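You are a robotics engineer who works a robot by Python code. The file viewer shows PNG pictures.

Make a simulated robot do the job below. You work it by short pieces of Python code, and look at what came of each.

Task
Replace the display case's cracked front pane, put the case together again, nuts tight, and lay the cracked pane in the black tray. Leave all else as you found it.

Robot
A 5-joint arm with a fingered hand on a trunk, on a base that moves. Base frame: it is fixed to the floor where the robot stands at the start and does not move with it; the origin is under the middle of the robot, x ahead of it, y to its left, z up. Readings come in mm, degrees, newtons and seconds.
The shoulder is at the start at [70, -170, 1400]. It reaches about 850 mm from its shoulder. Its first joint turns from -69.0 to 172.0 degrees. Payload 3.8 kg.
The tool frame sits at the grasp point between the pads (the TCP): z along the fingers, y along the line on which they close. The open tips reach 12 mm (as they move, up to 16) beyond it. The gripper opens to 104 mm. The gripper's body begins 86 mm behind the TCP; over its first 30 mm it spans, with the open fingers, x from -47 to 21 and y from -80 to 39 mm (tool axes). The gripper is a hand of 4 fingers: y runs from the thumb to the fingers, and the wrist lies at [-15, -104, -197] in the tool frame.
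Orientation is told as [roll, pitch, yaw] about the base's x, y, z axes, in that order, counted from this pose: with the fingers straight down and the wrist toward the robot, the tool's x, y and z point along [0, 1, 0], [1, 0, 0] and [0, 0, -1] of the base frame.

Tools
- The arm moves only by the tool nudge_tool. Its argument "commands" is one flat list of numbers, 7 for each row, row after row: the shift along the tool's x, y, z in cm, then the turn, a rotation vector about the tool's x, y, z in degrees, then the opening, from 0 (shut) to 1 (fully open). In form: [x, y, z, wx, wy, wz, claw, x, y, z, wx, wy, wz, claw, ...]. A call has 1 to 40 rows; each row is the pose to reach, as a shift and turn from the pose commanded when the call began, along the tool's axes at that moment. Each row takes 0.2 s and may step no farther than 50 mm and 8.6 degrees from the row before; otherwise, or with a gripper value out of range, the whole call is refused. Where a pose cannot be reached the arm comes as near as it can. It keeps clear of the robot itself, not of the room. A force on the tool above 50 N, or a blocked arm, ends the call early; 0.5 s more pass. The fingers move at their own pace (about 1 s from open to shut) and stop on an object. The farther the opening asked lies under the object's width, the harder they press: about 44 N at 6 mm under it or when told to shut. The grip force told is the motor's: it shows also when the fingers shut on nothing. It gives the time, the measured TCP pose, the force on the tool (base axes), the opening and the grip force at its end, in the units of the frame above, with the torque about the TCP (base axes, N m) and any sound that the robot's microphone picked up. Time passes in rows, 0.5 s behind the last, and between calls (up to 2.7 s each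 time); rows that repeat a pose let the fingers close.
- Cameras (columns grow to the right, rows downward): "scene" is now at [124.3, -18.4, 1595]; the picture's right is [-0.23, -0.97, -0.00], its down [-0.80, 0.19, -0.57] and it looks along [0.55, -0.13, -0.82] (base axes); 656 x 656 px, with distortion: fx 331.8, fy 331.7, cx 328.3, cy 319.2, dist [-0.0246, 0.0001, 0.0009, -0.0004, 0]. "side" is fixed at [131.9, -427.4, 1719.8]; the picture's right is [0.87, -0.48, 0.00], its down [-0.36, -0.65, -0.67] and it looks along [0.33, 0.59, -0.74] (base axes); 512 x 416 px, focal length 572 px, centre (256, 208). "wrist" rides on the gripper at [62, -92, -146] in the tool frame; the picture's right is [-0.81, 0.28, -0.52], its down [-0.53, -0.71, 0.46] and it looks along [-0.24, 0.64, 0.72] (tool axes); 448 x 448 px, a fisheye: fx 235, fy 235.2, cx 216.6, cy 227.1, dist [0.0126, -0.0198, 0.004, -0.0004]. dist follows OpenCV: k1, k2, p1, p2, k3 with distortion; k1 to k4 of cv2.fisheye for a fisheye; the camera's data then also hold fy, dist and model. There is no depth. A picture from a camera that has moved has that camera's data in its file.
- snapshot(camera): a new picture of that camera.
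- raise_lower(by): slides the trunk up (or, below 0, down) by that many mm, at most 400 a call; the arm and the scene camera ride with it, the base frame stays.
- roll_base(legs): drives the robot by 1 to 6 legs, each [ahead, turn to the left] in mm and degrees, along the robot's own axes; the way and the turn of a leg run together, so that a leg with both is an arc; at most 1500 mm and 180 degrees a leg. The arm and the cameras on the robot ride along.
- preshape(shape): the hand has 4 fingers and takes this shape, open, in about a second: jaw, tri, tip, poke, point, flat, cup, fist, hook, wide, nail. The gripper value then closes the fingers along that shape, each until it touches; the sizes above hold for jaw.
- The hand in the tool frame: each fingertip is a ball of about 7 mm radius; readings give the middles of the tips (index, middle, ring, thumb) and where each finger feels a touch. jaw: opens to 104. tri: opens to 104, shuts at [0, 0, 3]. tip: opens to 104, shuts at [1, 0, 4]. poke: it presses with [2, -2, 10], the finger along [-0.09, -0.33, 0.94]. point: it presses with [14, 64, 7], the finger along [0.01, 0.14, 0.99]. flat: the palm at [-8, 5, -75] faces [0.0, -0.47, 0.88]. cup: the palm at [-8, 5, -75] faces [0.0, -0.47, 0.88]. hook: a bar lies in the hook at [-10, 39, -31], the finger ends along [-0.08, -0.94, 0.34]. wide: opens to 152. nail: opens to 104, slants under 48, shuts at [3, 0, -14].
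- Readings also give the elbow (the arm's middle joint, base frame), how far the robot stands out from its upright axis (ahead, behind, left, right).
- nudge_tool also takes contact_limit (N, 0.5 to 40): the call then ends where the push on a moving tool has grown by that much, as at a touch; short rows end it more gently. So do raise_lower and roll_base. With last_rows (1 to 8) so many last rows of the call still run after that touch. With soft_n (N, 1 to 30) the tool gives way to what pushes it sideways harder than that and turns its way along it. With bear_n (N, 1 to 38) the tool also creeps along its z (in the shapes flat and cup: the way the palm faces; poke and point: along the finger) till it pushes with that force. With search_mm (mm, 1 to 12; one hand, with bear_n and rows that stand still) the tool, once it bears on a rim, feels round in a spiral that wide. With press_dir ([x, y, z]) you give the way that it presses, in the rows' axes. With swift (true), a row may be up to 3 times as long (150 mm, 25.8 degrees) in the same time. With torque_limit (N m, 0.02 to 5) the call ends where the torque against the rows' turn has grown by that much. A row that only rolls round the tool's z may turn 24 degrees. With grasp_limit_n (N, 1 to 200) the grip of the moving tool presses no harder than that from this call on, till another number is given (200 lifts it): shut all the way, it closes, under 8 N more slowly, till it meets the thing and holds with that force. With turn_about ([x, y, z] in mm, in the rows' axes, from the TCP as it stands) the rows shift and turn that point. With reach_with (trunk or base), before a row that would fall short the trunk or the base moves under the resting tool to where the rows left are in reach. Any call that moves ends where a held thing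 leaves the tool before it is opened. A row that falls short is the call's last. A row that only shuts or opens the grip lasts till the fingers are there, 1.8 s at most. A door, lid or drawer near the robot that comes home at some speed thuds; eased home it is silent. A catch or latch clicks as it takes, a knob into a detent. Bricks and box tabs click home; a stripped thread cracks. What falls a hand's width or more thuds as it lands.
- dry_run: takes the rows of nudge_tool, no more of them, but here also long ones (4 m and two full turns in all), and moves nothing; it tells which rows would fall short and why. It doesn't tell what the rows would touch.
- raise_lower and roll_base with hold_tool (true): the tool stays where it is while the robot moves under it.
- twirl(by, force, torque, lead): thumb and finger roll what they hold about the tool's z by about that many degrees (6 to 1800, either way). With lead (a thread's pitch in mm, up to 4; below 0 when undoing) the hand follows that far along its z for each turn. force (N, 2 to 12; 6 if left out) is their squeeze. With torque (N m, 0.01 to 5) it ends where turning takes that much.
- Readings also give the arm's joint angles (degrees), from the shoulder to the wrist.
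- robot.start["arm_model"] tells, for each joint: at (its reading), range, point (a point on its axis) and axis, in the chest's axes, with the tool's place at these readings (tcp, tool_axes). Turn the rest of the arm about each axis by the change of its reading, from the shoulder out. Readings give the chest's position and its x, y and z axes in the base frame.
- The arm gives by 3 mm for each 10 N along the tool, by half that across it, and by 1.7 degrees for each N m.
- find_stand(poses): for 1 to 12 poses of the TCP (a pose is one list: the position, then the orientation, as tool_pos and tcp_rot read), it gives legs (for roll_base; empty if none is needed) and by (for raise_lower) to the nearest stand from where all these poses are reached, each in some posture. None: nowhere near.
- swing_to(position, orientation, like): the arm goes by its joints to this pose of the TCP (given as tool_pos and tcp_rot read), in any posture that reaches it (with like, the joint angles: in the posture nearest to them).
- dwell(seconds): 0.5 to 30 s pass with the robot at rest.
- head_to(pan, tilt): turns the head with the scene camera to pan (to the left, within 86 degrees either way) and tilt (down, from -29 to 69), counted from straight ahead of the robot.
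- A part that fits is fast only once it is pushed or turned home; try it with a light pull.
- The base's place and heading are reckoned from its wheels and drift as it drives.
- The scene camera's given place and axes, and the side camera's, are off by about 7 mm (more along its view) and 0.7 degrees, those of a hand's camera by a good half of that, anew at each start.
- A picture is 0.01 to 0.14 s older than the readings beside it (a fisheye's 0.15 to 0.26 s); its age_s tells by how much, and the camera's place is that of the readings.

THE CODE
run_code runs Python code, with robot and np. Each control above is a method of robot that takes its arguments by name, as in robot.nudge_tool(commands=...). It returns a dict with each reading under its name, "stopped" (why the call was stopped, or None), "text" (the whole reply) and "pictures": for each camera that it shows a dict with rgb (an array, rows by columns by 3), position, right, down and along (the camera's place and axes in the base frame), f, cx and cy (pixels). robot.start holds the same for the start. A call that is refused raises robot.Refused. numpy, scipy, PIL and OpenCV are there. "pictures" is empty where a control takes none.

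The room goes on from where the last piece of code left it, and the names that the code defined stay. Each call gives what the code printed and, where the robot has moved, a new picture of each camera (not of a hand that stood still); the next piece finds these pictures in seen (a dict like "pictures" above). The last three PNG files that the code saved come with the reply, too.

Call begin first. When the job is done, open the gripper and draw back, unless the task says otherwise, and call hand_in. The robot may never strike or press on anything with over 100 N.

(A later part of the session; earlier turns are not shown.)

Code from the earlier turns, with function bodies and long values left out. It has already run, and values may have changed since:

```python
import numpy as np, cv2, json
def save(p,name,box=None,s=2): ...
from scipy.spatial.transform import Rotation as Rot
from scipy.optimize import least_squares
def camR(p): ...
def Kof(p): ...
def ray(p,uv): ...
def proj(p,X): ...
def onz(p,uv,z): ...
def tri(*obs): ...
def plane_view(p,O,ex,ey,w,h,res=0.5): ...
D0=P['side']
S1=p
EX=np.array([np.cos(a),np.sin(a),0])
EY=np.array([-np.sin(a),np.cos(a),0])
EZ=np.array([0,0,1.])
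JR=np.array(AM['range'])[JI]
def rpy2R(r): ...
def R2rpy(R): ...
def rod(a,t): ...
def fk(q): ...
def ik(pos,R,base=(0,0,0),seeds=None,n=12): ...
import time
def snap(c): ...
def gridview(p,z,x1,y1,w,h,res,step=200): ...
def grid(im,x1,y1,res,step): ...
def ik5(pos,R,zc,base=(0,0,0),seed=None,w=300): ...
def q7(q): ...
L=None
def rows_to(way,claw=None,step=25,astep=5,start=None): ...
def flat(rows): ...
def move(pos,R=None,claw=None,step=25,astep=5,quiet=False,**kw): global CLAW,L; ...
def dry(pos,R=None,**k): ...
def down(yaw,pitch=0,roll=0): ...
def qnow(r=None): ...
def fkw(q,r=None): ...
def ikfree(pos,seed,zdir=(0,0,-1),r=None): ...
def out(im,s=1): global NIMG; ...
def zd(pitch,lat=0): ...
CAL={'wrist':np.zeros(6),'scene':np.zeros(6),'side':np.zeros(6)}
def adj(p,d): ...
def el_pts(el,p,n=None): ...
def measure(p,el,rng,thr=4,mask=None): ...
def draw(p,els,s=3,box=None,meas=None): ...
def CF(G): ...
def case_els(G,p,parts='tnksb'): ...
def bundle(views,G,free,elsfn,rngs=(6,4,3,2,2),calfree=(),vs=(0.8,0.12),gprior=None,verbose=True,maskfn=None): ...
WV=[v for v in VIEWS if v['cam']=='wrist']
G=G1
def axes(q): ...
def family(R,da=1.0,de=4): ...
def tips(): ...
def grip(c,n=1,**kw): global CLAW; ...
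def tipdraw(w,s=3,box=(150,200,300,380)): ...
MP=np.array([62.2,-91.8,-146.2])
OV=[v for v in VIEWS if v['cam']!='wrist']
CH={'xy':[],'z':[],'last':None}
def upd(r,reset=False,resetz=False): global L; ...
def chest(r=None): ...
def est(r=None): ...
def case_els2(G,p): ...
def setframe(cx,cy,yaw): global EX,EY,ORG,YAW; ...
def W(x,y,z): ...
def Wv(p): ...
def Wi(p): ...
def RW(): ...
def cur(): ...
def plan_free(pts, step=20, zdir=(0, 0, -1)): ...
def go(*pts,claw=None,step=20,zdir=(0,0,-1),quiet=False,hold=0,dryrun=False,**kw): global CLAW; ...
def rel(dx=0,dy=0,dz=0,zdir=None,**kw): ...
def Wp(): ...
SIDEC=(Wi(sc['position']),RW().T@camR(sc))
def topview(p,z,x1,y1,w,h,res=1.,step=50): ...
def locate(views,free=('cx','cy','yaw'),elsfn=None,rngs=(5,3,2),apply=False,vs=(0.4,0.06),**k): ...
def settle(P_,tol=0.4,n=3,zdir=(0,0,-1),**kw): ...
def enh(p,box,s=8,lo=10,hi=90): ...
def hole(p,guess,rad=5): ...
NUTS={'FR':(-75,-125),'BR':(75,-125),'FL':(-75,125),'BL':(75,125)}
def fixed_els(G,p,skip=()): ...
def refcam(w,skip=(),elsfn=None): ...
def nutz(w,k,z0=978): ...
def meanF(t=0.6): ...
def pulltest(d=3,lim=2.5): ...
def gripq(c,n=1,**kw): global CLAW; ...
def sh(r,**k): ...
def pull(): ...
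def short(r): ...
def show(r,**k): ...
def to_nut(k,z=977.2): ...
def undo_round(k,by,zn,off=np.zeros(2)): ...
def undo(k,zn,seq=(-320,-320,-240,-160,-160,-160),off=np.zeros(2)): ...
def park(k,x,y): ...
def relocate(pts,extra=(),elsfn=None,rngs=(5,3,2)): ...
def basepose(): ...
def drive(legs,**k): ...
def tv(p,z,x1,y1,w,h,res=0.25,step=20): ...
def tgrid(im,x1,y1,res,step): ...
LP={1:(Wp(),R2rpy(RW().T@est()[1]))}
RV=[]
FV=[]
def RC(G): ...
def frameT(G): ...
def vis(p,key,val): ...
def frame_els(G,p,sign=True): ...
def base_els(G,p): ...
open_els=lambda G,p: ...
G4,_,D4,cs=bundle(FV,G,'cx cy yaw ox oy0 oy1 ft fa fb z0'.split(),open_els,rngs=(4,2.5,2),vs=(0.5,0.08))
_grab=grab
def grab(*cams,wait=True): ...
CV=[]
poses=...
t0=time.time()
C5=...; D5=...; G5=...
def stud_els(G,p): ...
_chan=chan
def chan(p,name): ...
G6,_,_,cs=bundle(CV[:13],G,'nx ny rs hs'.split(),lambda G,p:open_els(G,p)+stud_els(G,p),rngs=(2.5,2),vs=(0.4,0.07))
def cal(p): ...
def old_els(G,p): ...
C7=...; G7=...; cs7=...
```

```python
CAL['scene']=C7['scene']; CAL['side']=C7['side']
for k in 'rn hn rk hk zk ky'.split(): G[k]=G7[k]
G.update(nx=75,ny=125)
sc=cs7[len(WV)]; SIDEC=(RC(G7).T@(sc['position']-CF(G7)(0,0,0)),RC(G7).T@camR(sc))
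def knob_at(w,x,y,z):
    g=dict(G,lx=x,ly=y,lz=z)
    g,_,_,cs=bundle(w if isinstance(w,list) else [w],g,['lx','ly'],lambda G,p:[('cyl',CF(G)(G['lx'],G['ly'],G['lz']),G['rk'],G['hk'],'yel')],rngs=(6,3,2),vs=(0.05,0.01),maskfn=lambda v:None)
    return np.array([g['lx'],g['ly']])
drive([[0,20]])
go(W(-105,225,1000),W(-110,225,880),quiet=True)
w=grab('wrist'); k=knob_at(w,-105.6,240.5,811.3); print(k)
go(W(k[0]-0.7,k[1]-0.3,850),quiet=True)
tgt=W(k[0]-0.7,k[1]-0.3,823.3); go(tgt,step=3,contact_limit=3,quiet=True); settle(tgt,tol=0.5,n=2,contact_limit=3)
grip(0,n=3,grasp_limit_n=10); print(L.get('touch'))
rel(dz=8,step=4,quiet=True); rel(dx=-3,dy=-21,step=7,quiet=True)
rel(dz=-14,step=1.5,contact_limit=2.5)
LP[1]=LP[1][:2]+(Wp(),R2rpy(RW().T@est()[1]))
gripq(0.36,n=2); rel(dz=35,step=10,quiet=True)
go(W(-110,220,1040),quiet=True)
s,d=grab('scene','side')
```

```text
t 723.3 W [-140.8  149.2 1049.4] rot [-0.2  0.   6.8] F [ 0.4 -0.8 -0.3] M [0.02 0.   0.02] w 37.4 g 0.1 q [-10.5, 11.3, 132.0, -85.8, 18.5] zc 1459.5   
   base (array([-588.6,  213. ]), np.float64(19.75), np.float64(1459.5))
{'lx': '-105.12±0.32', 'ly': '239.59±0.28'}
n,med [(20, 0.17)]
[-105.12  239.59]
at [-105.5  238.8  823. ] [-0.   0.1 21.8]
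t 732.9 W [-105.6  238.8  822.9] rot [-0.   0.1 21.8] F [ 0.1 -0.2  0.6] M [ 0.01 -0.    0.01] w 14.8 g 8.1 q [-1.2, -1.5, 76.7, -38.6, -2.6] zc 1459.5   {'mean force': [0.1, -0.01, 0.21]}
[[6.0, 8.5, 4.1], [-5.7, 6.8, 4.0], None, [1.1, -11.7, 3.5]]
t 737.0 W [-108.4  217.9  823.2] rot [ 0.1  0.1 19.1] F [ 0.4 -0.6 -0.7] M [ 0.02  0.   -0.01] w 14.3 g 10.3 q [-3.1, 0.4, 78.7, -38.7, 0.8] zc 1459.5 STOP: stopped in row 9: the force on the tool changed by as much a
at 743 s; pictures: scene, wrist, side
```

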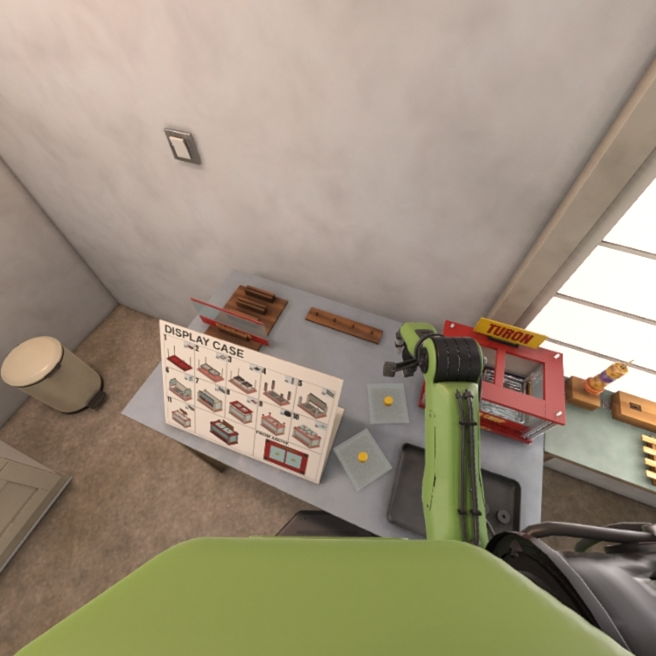

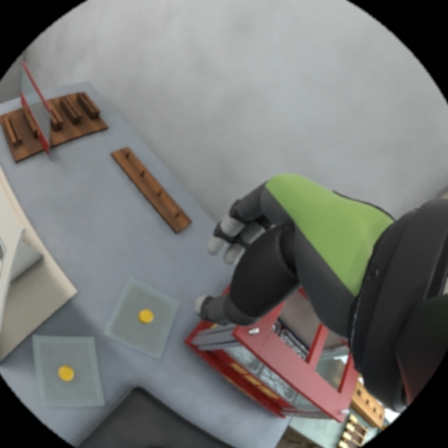

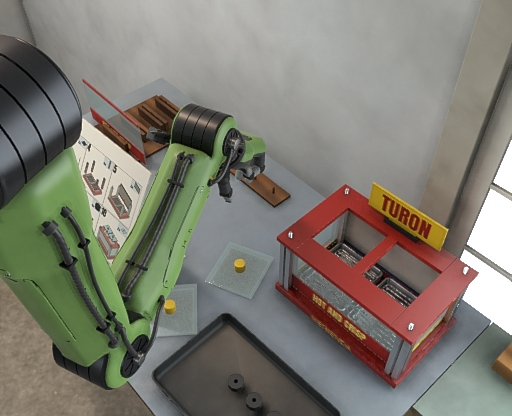

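```python
def ik6(posW,R,base,seed):
    # posW,R,base in case frame; base=(x,y,heading); returns q(5),zc
    Rz=Rot.from_euler('z',base[2],degrees=True).as_matrix()
    pl=Rz.T@(np.array(posW,float)-[base[0],base[1],0]); Rl=Rz.T@R
    def f(v):
        p_,R_,_=fk(v[:5]); return np.r_[p_+[0,0,v[5]]-pl,Rot.from_matrix(R_@Rl.T).as_rotvec()*300]
    lo=np.r_[JR[:,0],548];hi=np.r_[JR[:,1],1487]
    o=least_squares(f,np.clip(seed,lo+1e-3,hi-1e-3),bounds=(lo,hi),x_scale=[1,1,1,1,1,10])
    Ji=np.linalg.pinv(o.jac); pts=fk(o.x[:5])[2]@Rz.T+[base[0],base[1],o.x[5]]
    return o.x,np.linalg.norm(o.fun),Ji[5,:3]@Rz.T,Ji[5,3:]@Rz.T*300*np.pi/180,pts
seed=[-55,125,70,50,60,1300]
for h in (20,30,40,50,60):
    x,e,dz,dr,pts=ik6((7,0,962),down(90),(-588.5,214,h),seed); print('grasp',h,x.round(),round(e,1),dz,dr,pts[2].round())
for h in (50,60,70,80,90):
    x,e,dz,dr,pts=ik6((-7,441,817),down(90),(-588.5,214,h),seed); print('set',h,x.round(),round(e,1),dz,dr,pts[2].round())
# measurements
r0=cal(RV[0]); S1c=cal(S1); 
print('wall foot',Wi(onz(r0,(90,131),0)),Wi(onz(r0,(99,178),0)))
dd=cal(D0)
print('board TR',Wi(tri((cal(D0),np.array((383,433))/2.5-.3),(cal(s),(343,379)))[0]),'TL',Wi(tri((cal(D0),np.array((56,174))/2.5-.3),(cal(s),(160,320)))[0]))
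w=grab('wrist')
out(np.hstack([tv(cal(w),812,140,860,620,280,0.5,50)]))
out(np.hstack([plane_view(cal(v),W(-61,860,990),-EY,-EZ,300,200,0.35) for v in (D0,s)]))
```

```text
grasp 20 [ -44.  127.   79.   57.   71. 1186.] 0.0 [-2.71 -0.86  1.  ] [-8.18 -7.08 -3.28] [-218. -119. 1312.]
grasp 30 [ -56.  111.   75.   49.   61. 1312.] 0.0 [-1.24 -0.18  1.  ] [-3.6  -3.45 -1.5 ] [-183. -112. 1358.]
grasp 40 [ -60.   97.   68.   49.   55. 1374.] 0.0 [-0.95  0.02  1.  ] [-2.52 -3.18 -1.46] [-169.  -95. 1370.]
grasp 50 [ -62.   84.   60.   52.   50. 1413.] 0.0 [-0.85  0.17  1.  ] [-2.03 -3.46 -1.71] [-165.  -70. 1372.]
grasp 60 [ -63.   72.   50.   58.   47. 1437.] 0.0 [-0.86  0.34  1.  ] [-1.91 -4.04 -2.1 ] [-165.  -39. 1364.]
set 50 [-24. 145.  92.  40. 118. 872.] 1.0 [ 800494.4  2859384.76       1.  ] [3781227.99 8596776.19 6615685.94] [-174.  139. 1114.]
set 60 [ -47.  120.   98.   12.   96. 1130.] 0.0 [-0.45 -1.13  1.  ] [-2.04 -2.2  -1.41] [ -80.  165. 1225.]
set 70 [ -52.  102.   93.   10.   86. 1218.] 0.0 [-0.36 -0.78  1.  ] [-0.51 -1.4  -0.79] [ -68.  176. 1237.]
set 80 [ -54.   85.   84.   12.   77. 1283.] 0.0 [-0.37 -0.64  1.  ] [ 0.91 -1.64 -0.92] [ -78.  189. 1243.]
set 90 [ -53.   70.   72.   18.   70. 1339.] 0.0 [-0.46 -0.55  1.  ] [ 2.22 -2.48 -1.46] [-100.  210. 1246.]
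wall foot [ 289.22 1962.36    0.  ] [ 267.42 1479.65    0.  ]
board TR [-201.93  322.25 1063.2 ] TL [-212.48  735.53 1069.16]
at 743 s; pictures: scene, wrist, side, i43.png, i44.png
```

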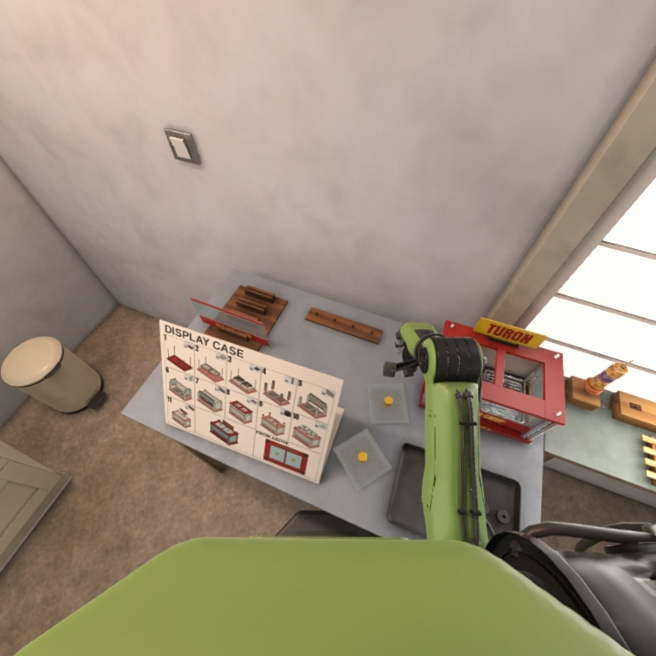

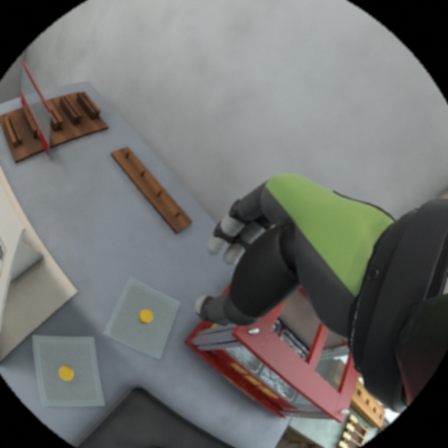

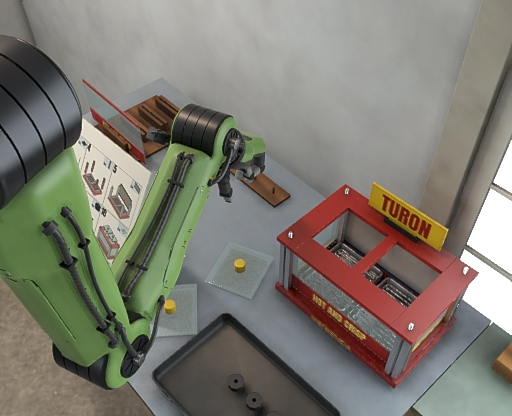

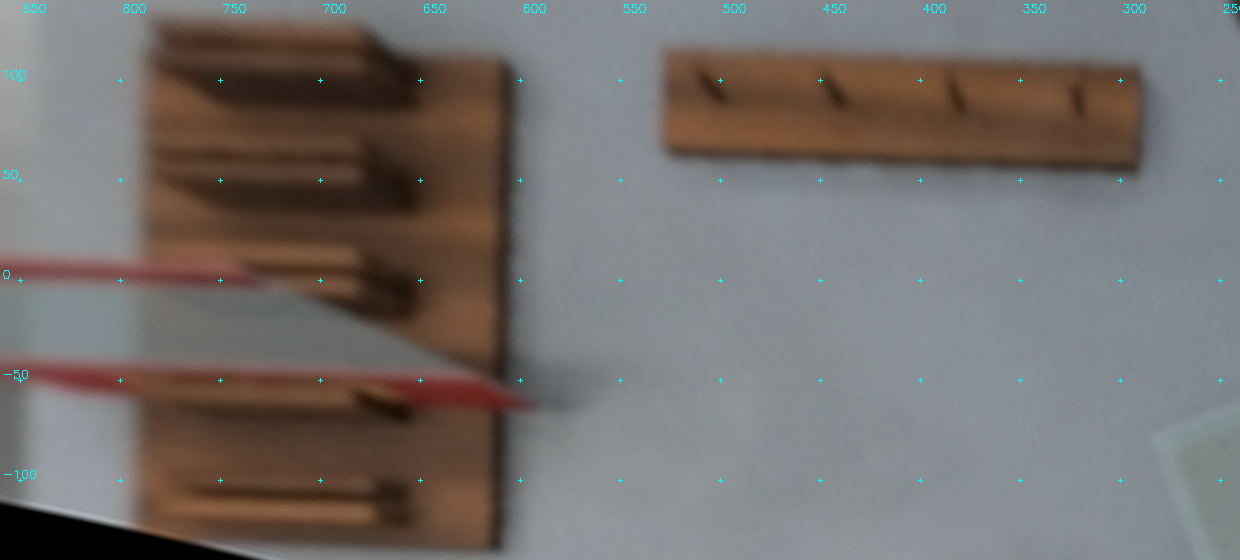

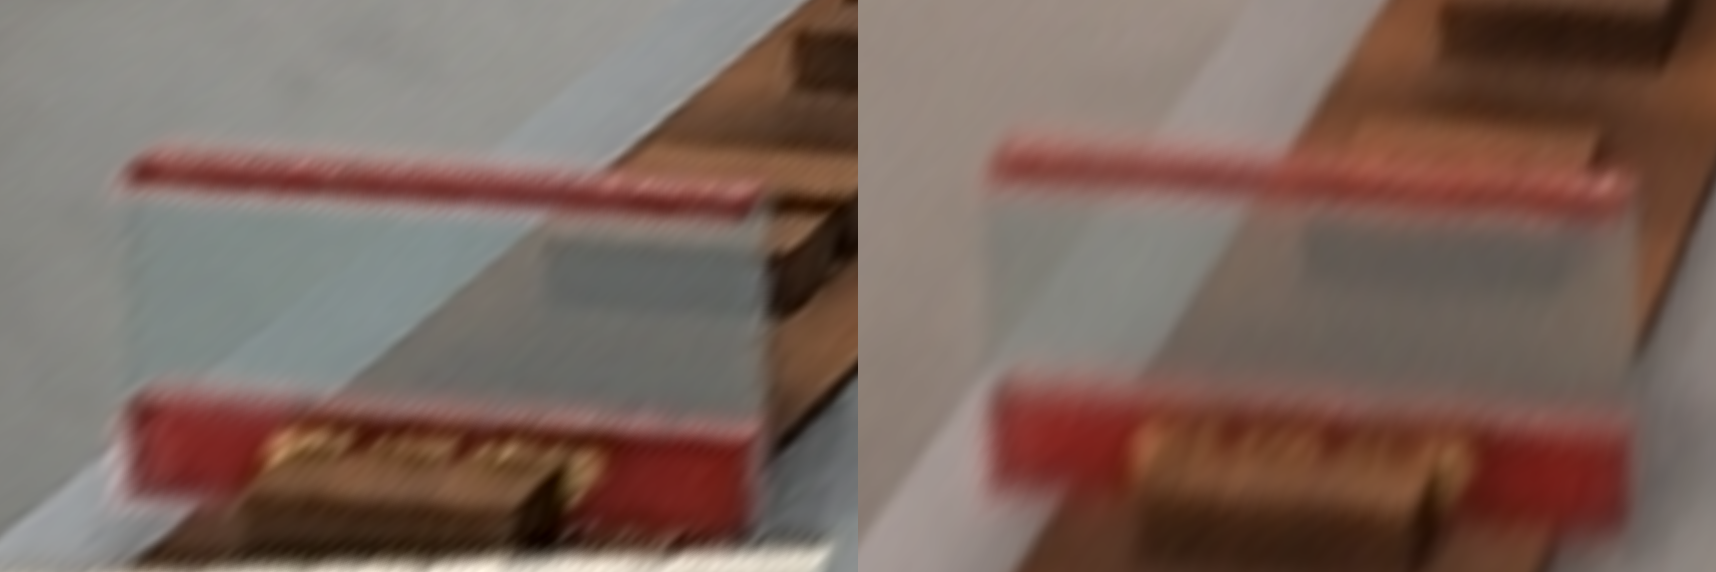

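```python
go(W(-150,170,1080),quiet=True)
drive([[0,-20]])
go(W(-170,-60,1080),quiet=True)
show(robot.preshape(shape='jaw'),quiet=True); gripq(0.42)
show(robot.raise_lower(by=24),resetz=True)
xg,e,dz,dr,pts=ik6((7,0,962),down(90),(-588.5,214,45),seed); print(xg,e)
qa=qnow()
for t in np.linspace(0,1,11):
    p_,R_,pts=fkw(qa+(xg[:5]-qa)*t); print(Wi(p_).round(),Wi(pts[2]).round(),Wi(pts[3]).round(),Wi(p_+R_@MP).round())
```

```text
t 746.0 W [-190.7   22.9 1081.3] rot [-0.1 -0.2 -8.8] F [0.1 0.3 0.1] M [ 0.01 -0.03  0.03] w 37.8 g 0.0 q [-7.5, 7.1, 137.0, -92.8, 11.6] zc 1461.3   
   base (array([-587.8,  215. ]), np.float64(-0.46), np.float64(1460.0))
t 751.1 W [-169.9  -60.5 1104. ] rot [  0.2   0.1 -30. ] F [ 0.4 -0.2 -0.8] M [0.01 0.01 0.04] w 43.3 g 0.1 q [-3.9, 21.2, 130.5, -95.3, 37.1] zc 1484.9   
[ -61.54   90.85   64.67   50.53   52.33 1395.8 ] 3.509379709459117e-13
[-170.  -61. 1104.] [-513.  -78. 1167.] [-268.  -22. 1302.] [-218.   39. 1251.]
[-167. -107. 1070.] [-542. -116. 1185.] [-274.  -55. 1259.] [-225.    3. 1204.]
[-171. -153. 1039.] [-567. -151. 1209.] [-288.  -93. 1221.] [-243.  -36. 1162.]
[-183. -196. 1015.] [-585. -183. 1239.] [-308. -136. 1190.] [-268.  -79. 1128.]
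[-199. -236.  998.] [-596. -211. 1273.] [-333. -183. 1169.] [-299. -125. 1104.]
[-219. -271.  988.] [-600. -236. 1309.] [-358. -232. 1159.] [-333. -171. 1092.]
[-241. -301.  986.] [-595. -257. 1346.] [-380. -281. 1160.] [-366. -219. 1092.]
[-264. -325.  992.] [-582. -274. 1381.] [-396. -329. 1172.] [-395. -264. 1105.]
[-286. -343. 1005.] [-562. -286. 1413.] [-404. -374. 1193.] [-418. -308. 1128.]
[-306. -355. 1025.] [-536. -293. 1440.] [-402. -412. 1219.] [-431. -347. 1160.]
[-323. -360. 1051.] [-504. -295. 1461.] [-387. -444. 1248.] [-432. -380. 1197.]
at 751 s; pictures: scene, wrist, side
```

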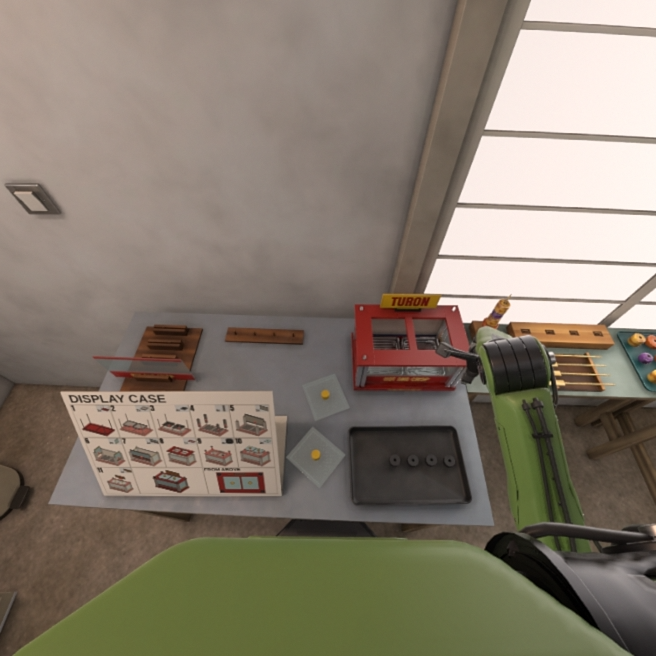

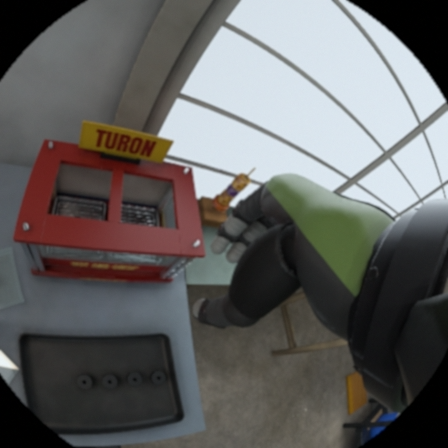

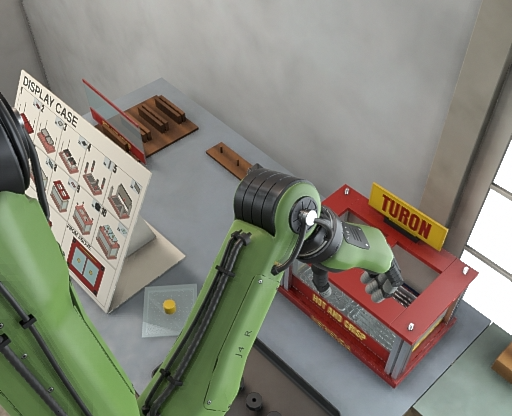

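```python
xg,e,dz,dr,pts=ik6((7,0,962),down(90),(-588.5,214,40),seed); print(xg,e)
def swing(q):
    p_,R_,_=fkw(q); return show(robot.swing_to(position=p_.tolist(),orientation=R2rpy(R_).tolist(),like=q7([float(a) for a in q])))
swing(xg[:5])
drive([[0,40-basepose()[1]]])
print(L['text'])
w=grab('wrist')
G_,cs=locate([w],elsfn=open_els)
out(draw(cs[0],open_els(G_,cs[0]),2.5))
```

```text
[ -60.27   97.43   68.49   49.22   54.8  1374.2 ] 6.544098440887968e-13
t 755.2 W [-274.1 -334.7 1073.1] rot [ 0.  -0.1 49.4] F [ 0.1 -0.4 -1.2] M [-0.    0.02  0.05] w 43.3 g 0.1 q [-60.2, 97.3, 68.6, 49.1, 54.9] zc 1485.8   
t 757.6 W [   8.6    2.4 1073.5] rot [-0.2 -0.1 90.4] F [ 0.2 -0.8 -0.1] M [-0.03 -0.02  0.01] w 43.3 g 0.0 q [-60.2, 97.3, 68.5, 49.2, 54.5] zc 1485.6   
   base (array([-588. ,  213.9]), np.float64(40.25), np.float64(1485.4))
time_s: 757.6
tool_pos: [598.0, -7.5, 1074.1]
tcp_rot: [-0.2, -0.1, 105.4]
contact_force: [0.4, -0.7, -0.1]
moment: [-0.02, -0.03, 0.01]
width: 43.3
grasp_force: 0.0
shape: jaw
fingertips: [[6.1, 29.3, 4.3], [-11.9, 29.6, 3.7], [-27.0, 30.3, 0.1], [0.5, -30.6, 3.1]]
joint angles: [-60.2, 97.3, 0.0, 68.5, 0.0, 49.2, 54.5]
elbow: [452.7, -146.6, 1483.1]
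trunk travel left (down, up): [-938.0, 2.0]
robot x, y, heading: [-29.0, 42.6, 55.2]
stands out: [385.0, 272.0, 309.0, 691.0]
chest position: [-32.9, 42.2, 1485.6]
chest axes: [[0.5695, 0.822, 0.0004], [-0.822, 0.5695, 0.0005], [0.0002, -0.0006, 1.0]]
head pan, tilt: [0.1, 55.0]
{'cx': '592.57±0.53', 'cy': '-11.10±0.54', 'yaw': '15.13±0.13'}
n,med [(116, 0.3)]
shift in case frame [2.28 0.19] dyaw 0.1
at 758 s; pictures: scene, wrist, side, i45.png
```

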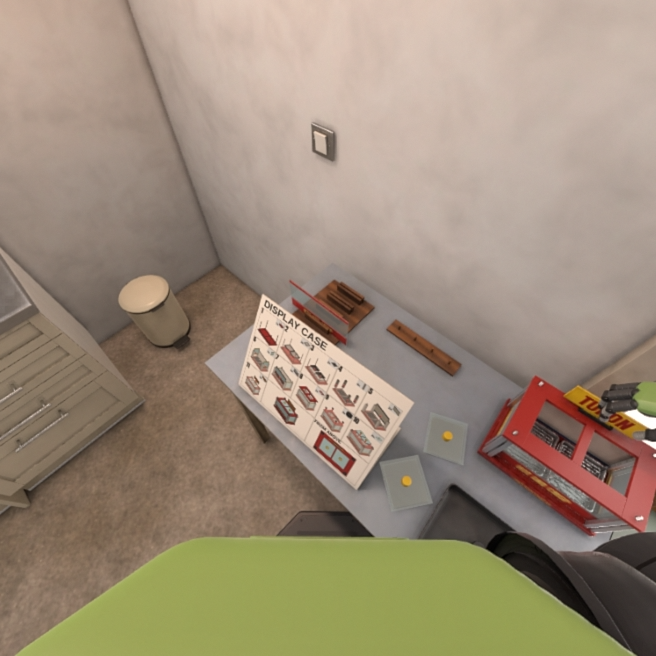

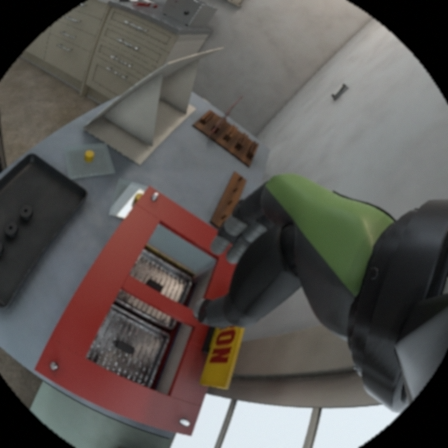

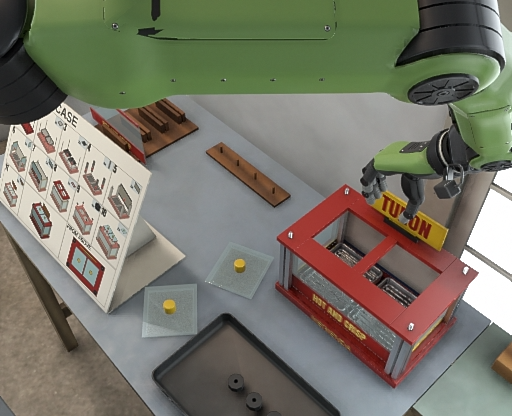

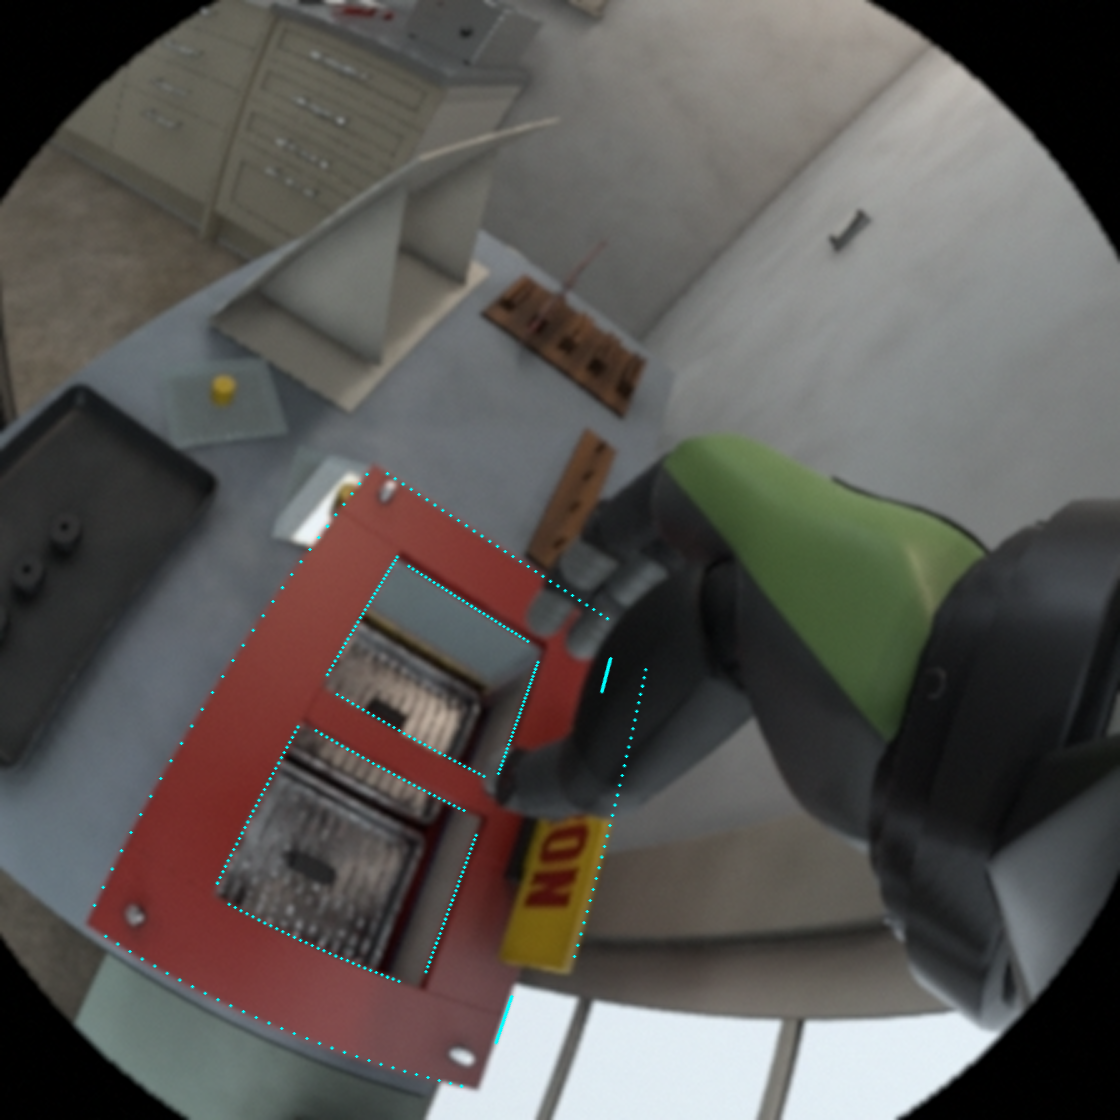

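```python
def ikz(pos,R,seed):
    # x,y and full orientation; z free
    def f(v):
        p_,R_,_=fkw(v); return np.r_[(p_-pos)[:2],Rot.from_matrix(R_@R.T).as_rotvec()*300]
    o=least_squares(f,np.clip(seed,JR[:,0]+1e-3,JR[:,1]-1e-3),bounds=(JR[:,0],JR[:,1]))
    return o.x,np.linalg.norm(o.fun)
def plan_h(pos,R,step=10,astep=2):
    pe,Re=est(); q=qnow(); p0,Rc,_=fkw(q); pos=np.array(pos,float)+p0-pe; R=Rc@Re.T@R
    rv=Rot.from_matrix(R@Rc.T).as_rotvec()
    n=max(1,int(np.ceil(max(np.linalg.norm((pos-p0)[:2])/step,np.degrees(np.linalg.norm(rv))/astep))))
    way=[]
    for i in range(1,n+1):
        q,e=ikz(p0+(pos-p0)*i/n,Rot.from_rotvec(rv*i/n).as_matrix()@Rc,q)
        if e>0.5: raise Exception(f'no ik e={e} q={q}')
        way.append(fkw(q)[:2])
    return way,q,(p0,Rc)
def hgo(pos,R,step=10,astep=2,quiet=False,zmin=None,**kw):
    way,q,st=plan_h(pos,R,step,astep)
    zs=[w_[0][2] for w_ in way]
    if zmin is not None and min(zs)<zmin: raise Exception(f'would sink to {min(zs)}')
    return show(robot.nudge_tool(commands=flat(rows_to(way,step=45,astep=8,start=st)),**kw),quiet=quiet)
def RWd(yaw,pitch=0,roll=0): return RW()@Rot.from_euler('xyz',[roll,pitch,0],degrees=True).as_matrix()@down(yaw)
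def trunk(by,quiet=False,**k):
    z=np.mean(CH['z']); r=robot.raise_lower(by=float(by),**k)
    if not r['stopped']: CH['z']=[a+by for a in CH['z']][-3:]
    return show(r,quiet=quiet,resetz=bool(r['stopped']))
trunk(-50)
p_,R_=est()
for dv in (5*EX,-5*EX,20*EX,-20*EX,10*EY,-3*EZ,-10*EZ,-30*EZ,20*EZ): print(Wv(dv),dry(p_+dv,R_,step=5))
```

```text
t 759.4 W [   8.1    2.2 1023.3] rot [-0.2 -0.1 90.4] F [-1.2 -0.8  0. ] M [ 0.    0.01 -0.03] w 43.3 g 0.1 q [-60.2, 97.3, 68.5, 49.2, 54.4] zc 1436.7   
[5. 0. 0.] would fall short: row 1 (row 1: the arm can't take that pose from this posture; short by 3.0 mm and 0.0 degrees; no clear posture reaches the last pose from here; it does with the tool turned by [13.0, -7.0, 0.0] degrees about the base axes; with reach_with the robot looks for a place from which the rows are in reach)
[-5. -0. -0.] would fall short: row 1 (row 1: the arm can't take that pose from this posture; short by 4.0 mm and 0.0 degrees; no clear posture reaches the last pose from here; with reach_with the robot looks for a place from which the rows are in reach)
[20.  0.  0.] would fall short: row 1, 2, 3, 4 (row 1: the arm can't take that pose from this posture; short by 3.0 mm and 0.0 degrees; no clear posture reaches the last pose from here; with reach_with the robot looks for a place from which the rows are in reach)
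[-20.  -0.  -0.] would fall short: row 1, 2, 3, 4 (row 1: the arm can't take that pose from this posture; short by 4.0 mm and 0.0 degrees; no clear posture reaches the last pose from here; with reach_with the robot looks for a place from which the rows are in reach)
[-0. 10.  0.] every row is in reach
[ 0.  0. -3.] every row is in reach
[  0.   0. -10.] would fall short: row 1, 2 (row 1: the arm can't take that pose from this posture; short by 4.0 mm and 0.0 degrees; no clear posture reaches the last pose from here; it does with the tool turned by [26.0, -15.0, 0.0] degrees about the base axes; with reach_with the robot looks for a place from which the rows are in reach)
[  0.   0. -30.] would fall short: row 1, 2, 3, 4, 5, 6 (row 1: the arm can't take that pose from this posture; short by 4.0 mm and 0.0 degrees; no clear posture reaches the last pose from here; with reach_with the robot looks for a place from which the rows are in reach)
[ 0.  0. 20.] would fall short: row 1, 2, 3, 4 (row 1: the arm can't take that pose from this posture; short by 4.0 mm and 0.0 degrees; no clear posture reaches the last pose from here; with reach_with the robot looks for a place from which the rows are in reach)
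at 759 s; pictures: scene, wrist, side
```

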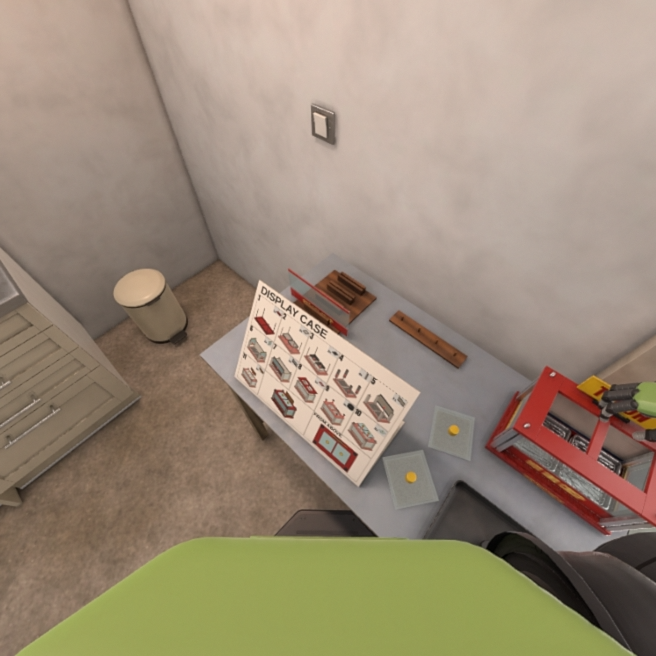

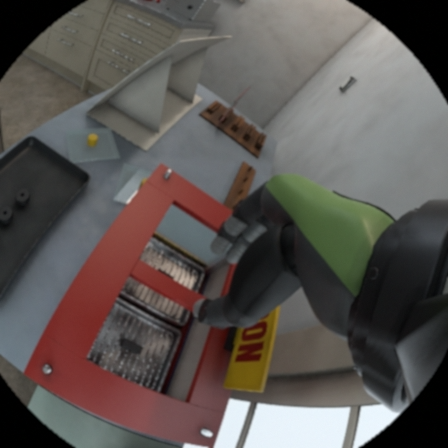

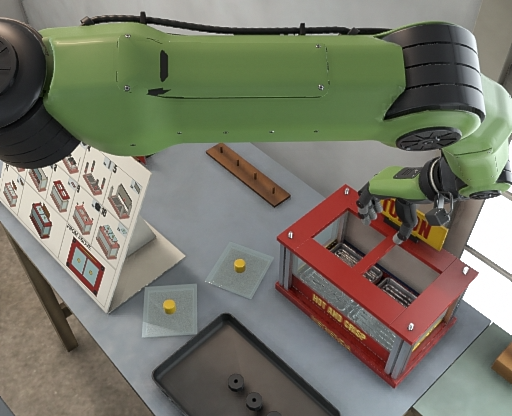

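```python
w1=grab('wrist'); trunk(-30,quiet=True); w2=grab('wrist')
G_,cs=locate([w,w1,w2],elsfn=open_els,apply=True)
hgo(W(5,0,0),RWd(90))
w3=grab('wrist'); G_,cs=locate([w1,w2,w3],elsfn=open_els,apply=True)
if np.linalg.norm(Wp()[:2]-[5,0])>0.6: hgo(W(5,0,0),RWd(90))
trunk(962.7-Wp()[2],contact_limit=3)
w4,d=grab('wrist','side'); print(Wp(),L.get('touch'))
G_,cs=locate([w4],elsfn=open_els)
out(draw(cal(d),[],5,(270,150,500,360)))
```

```text
{'cx': '592.26±0.29', 'cy': '-11.47±0.29', 'yaw': '15.18±0.07'}
n,med [(116, 0.3), (104, 0.36), (101, 0.36)]
shift in case frame [ 1.89 -0.09] dyaw 0.15
t 762.0 W [  4.6  -0.1 992. ] rot [-0.2 -0.1 90.2] F [-0.9  0.8  0.7] M [-0.03  0.01 -0.01] w 43.3 g 0.1 q [-60.3, 97.0, 68.3, 49.4, 54.2] zc 1405.9   
{'cx': '592.13±0.28', 'cy': '-11.44±0.29', 'yaw': '15.22±0.07'}
n,med [(104, 0.37), (101, 0.36), (101, 0.41)]
shift in case frame [-0.13  0.06] dyaw 0.04
t 765.1 W [  4.4   0.1 962.7] rot [-0.1 -0.2 90.2] F [ 0.3 -0.3 -0.1] M [-0.01  0.02  0.02] w 43.3 g 0.1 q [-60.3, 97.0, 68.3, 49.5, 54.2] zc 1376.1   
[  4.47   0.02 962.63] None
{'cx': '592.19±0.47', 'cy': '-11.08±0.47', 'yaw': '15.25±0.11'}
n,med [(91, 0.39)]
shift in case frame [0.16 0.34] dyaw 0.02
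at 766 s; pictures: scene, wrist, side, i46.png
```

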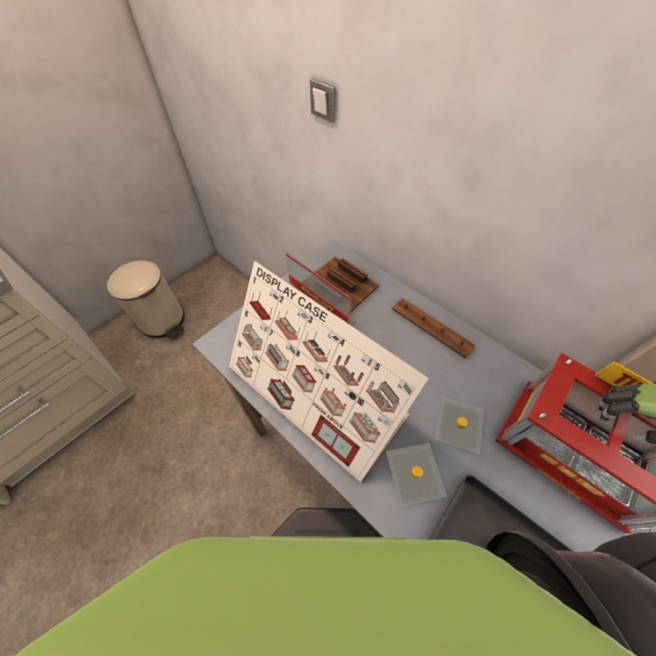

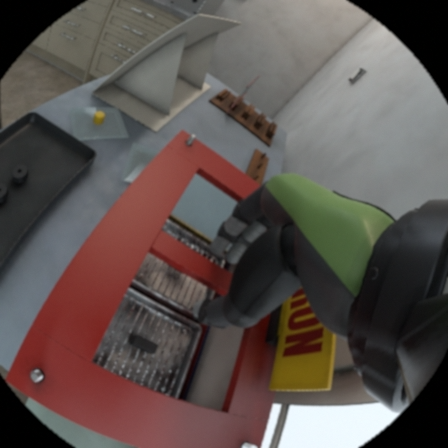

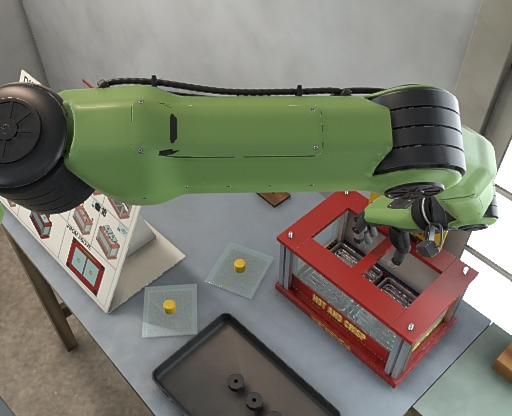

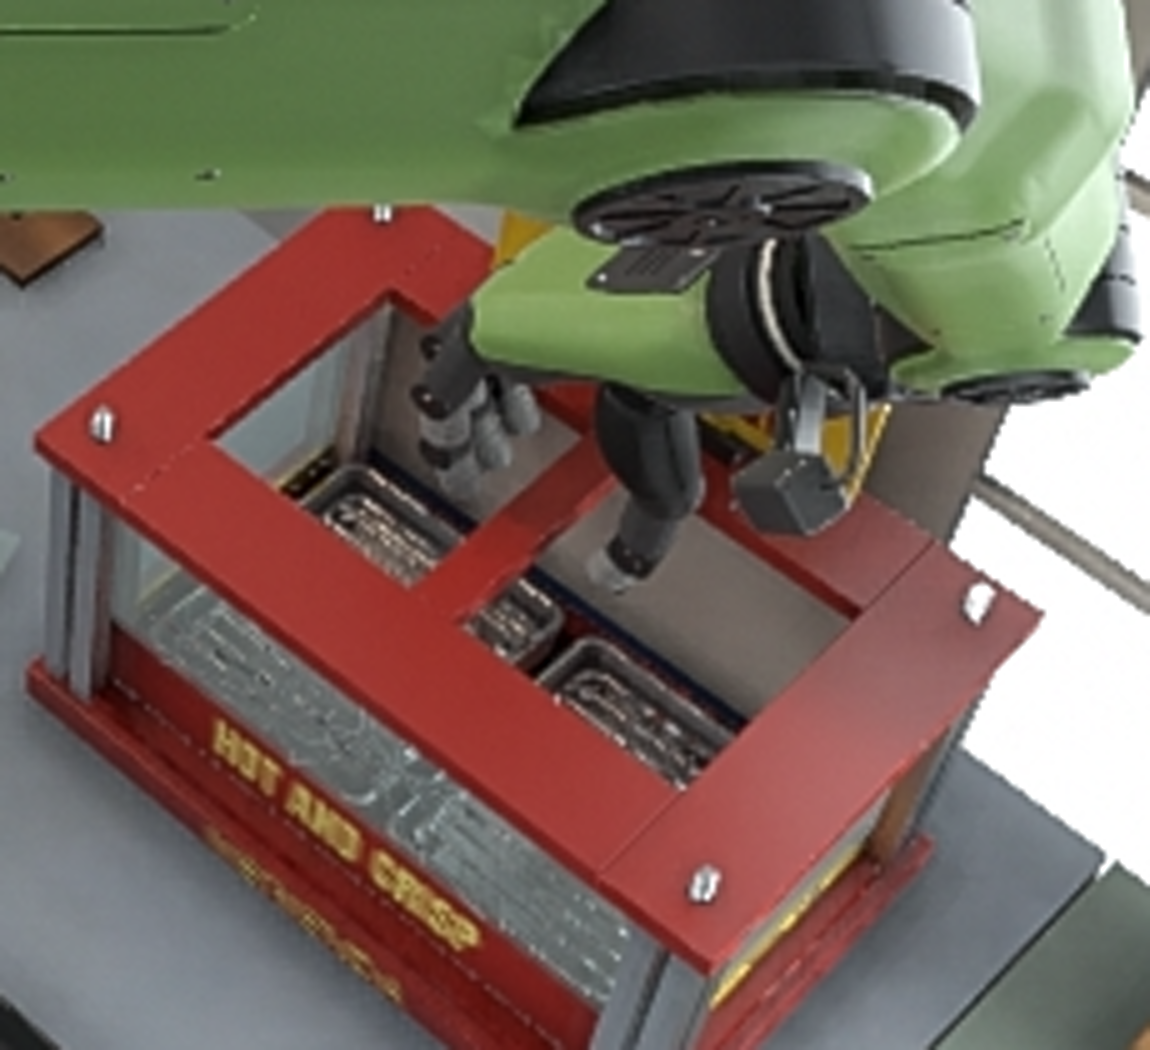

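```python
def meanFM(n=4):
    F=[];M=[]
    for i in range(n):
        r=robot.dwell(seconds=0.5); upd(r); F.append(r['mean force']); M.append(r['moment'])
    return Wv(np.mean(F,0)).round(2),Wv(np.mean(M,0)).round(3)
print(meanFM())
grip(0,n=4,grasp_limit_n=25); print(L.get('touch'),L['fingertips']); print(meanFM())
FK6='fx fy fz frx fry frz'.split()
def fit_frame(views,g=None,rngs=(6,4,2.5,2),sign=False):
    g,_,_,cs=bundle(views,g or G,FK6,lambda G,p:frame_els(G,p,sign),rngs=rngs,vs=(0.02,0.005),verbose=False)
    print('frame',np.array([g[k] for k in FK6]).round(2),'tool',Wp().round(1)); return g,cs
w=grab('wrist'); gF,cs=fit_frame([w]); WF0=w
trunk(5,contact_limit=12); print(meanFM())
w=grab('wrist'); gF,cs=fit_frame([w],dict(gF,fz=gF['fz']+3))
```

```text
(array([-0.04, -0.03, -0.05]), array([ 0., -0., -0.]))
t 769.9 W [  4.5   0.4 962.8] rot [-0.  -0.1 90.3] F [ 0.7  1.8 -0.5] M [0.01 0.01 0.14] w 10.9 g 24.8 q [-60.4, 97.2, 68.3, 49.5, 54.3] zc 1376.1   {'mean force': [-0.02, 0.6, -0.04]}
[[4.9, 9.0, 4.1], [-11.8, 8.7, 4.1], [-27.4, 9.2, 1.1], [0.0, -9.2, 2.5]] [[5.0, 13.1, 4.2], [-10.7, 13.2, 3.6], [-27.2, 13.1, 1.0], [-0.1, -14.4, 2.9]]
(array([-0.28,  1.1 , -0.03]), array([ 0.03, -0.02,  0.14]))
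frame [ 0.33 -0.38  0.01 -0.05  1.25  0.11] tool [  4.1   0.9 962.6]
t 773.2 W [  4.3   0.5 967.2] rot [ 0.2 -0.2 90.2] F [ 0.3  1.1 -1.9] M [ 0.03 -0.01  0.09] w 9.6 g 25.4 q [-60.4, 97.2, 68.2, 49.8, 54.5] zc 1379.1   
(array([-0.36,  1.23, -2.28]), array([0.05, 0.01, 0.11]))
frame [ 0.7  -0.94  4.1  -0.09  3.5  -0.03] tool [  4.2   0.6 967. ]
at 776 s; pictures: scene, wrist, side
```

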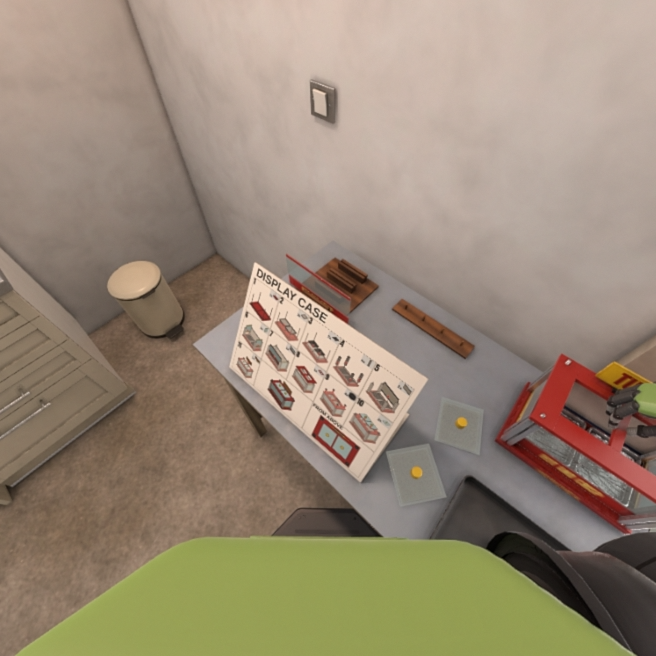

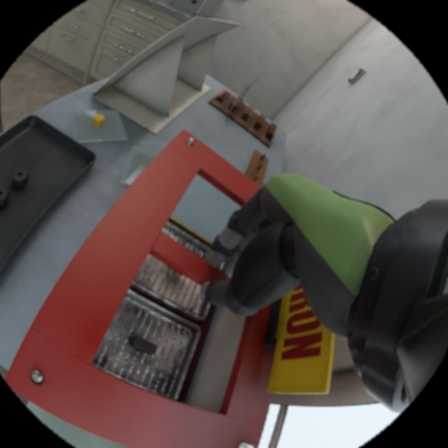

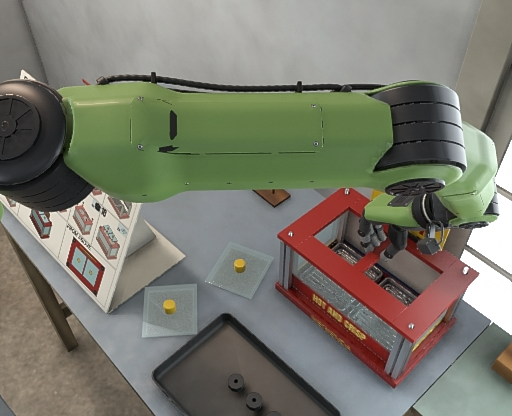

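```python
out(draw(cs[0],frame_els(gF,cs[0]),2.5))
trunk(-4.5,contact_limit=5)
grip(0.42,n=2)
trunk(40,quiet=True)
w=grab('wrist'); g_,cs=fit_frame([w]); g_,cs=fit_frame([w4]); g_,cs=fit_frame([w2])
show(robot.preshape(shape='tri'),quiet=True); gripq(0.42)
```

```text
t 776.7 W [  4.3   0.5 961.9] rot [-0.1 -0.1 90.2] F [-1.5  2.  -1.4] M [ 0.09 -0.09  0.13] w 9.7 g 24.7 q [-60.4, 97.1, 68.4, 49.4, 54.3] zc 1376.5   
t 778.3 W [  4.9   0.5 962.2] rot [ 0. -0. 90.] F [-0.  -0.1 -0.4] M [-0.03 -0.02 -0.01] w 42.2 g 0.0 q [-60.4, 97.2, 68.4, 49.3, 54.5] zc 1376.5   {'mean force': [-0.19, 0.61, -0.19]}
frame [ 1.24 -0.4   0.14  0.01  1.47 -0.15] tool [   5.     0.  1002.8]
frame [ 0.43  0.28 -0.09 -0.07  1.23  0.08] tool [   5.     0.  1002.8]
frame [ 0.11 -0.04  0.82 -0.02  1.29  0.06] tool [   5.     0.  1002.8]
at 782 s; pictures: scene, wrist, side, i47.png
```

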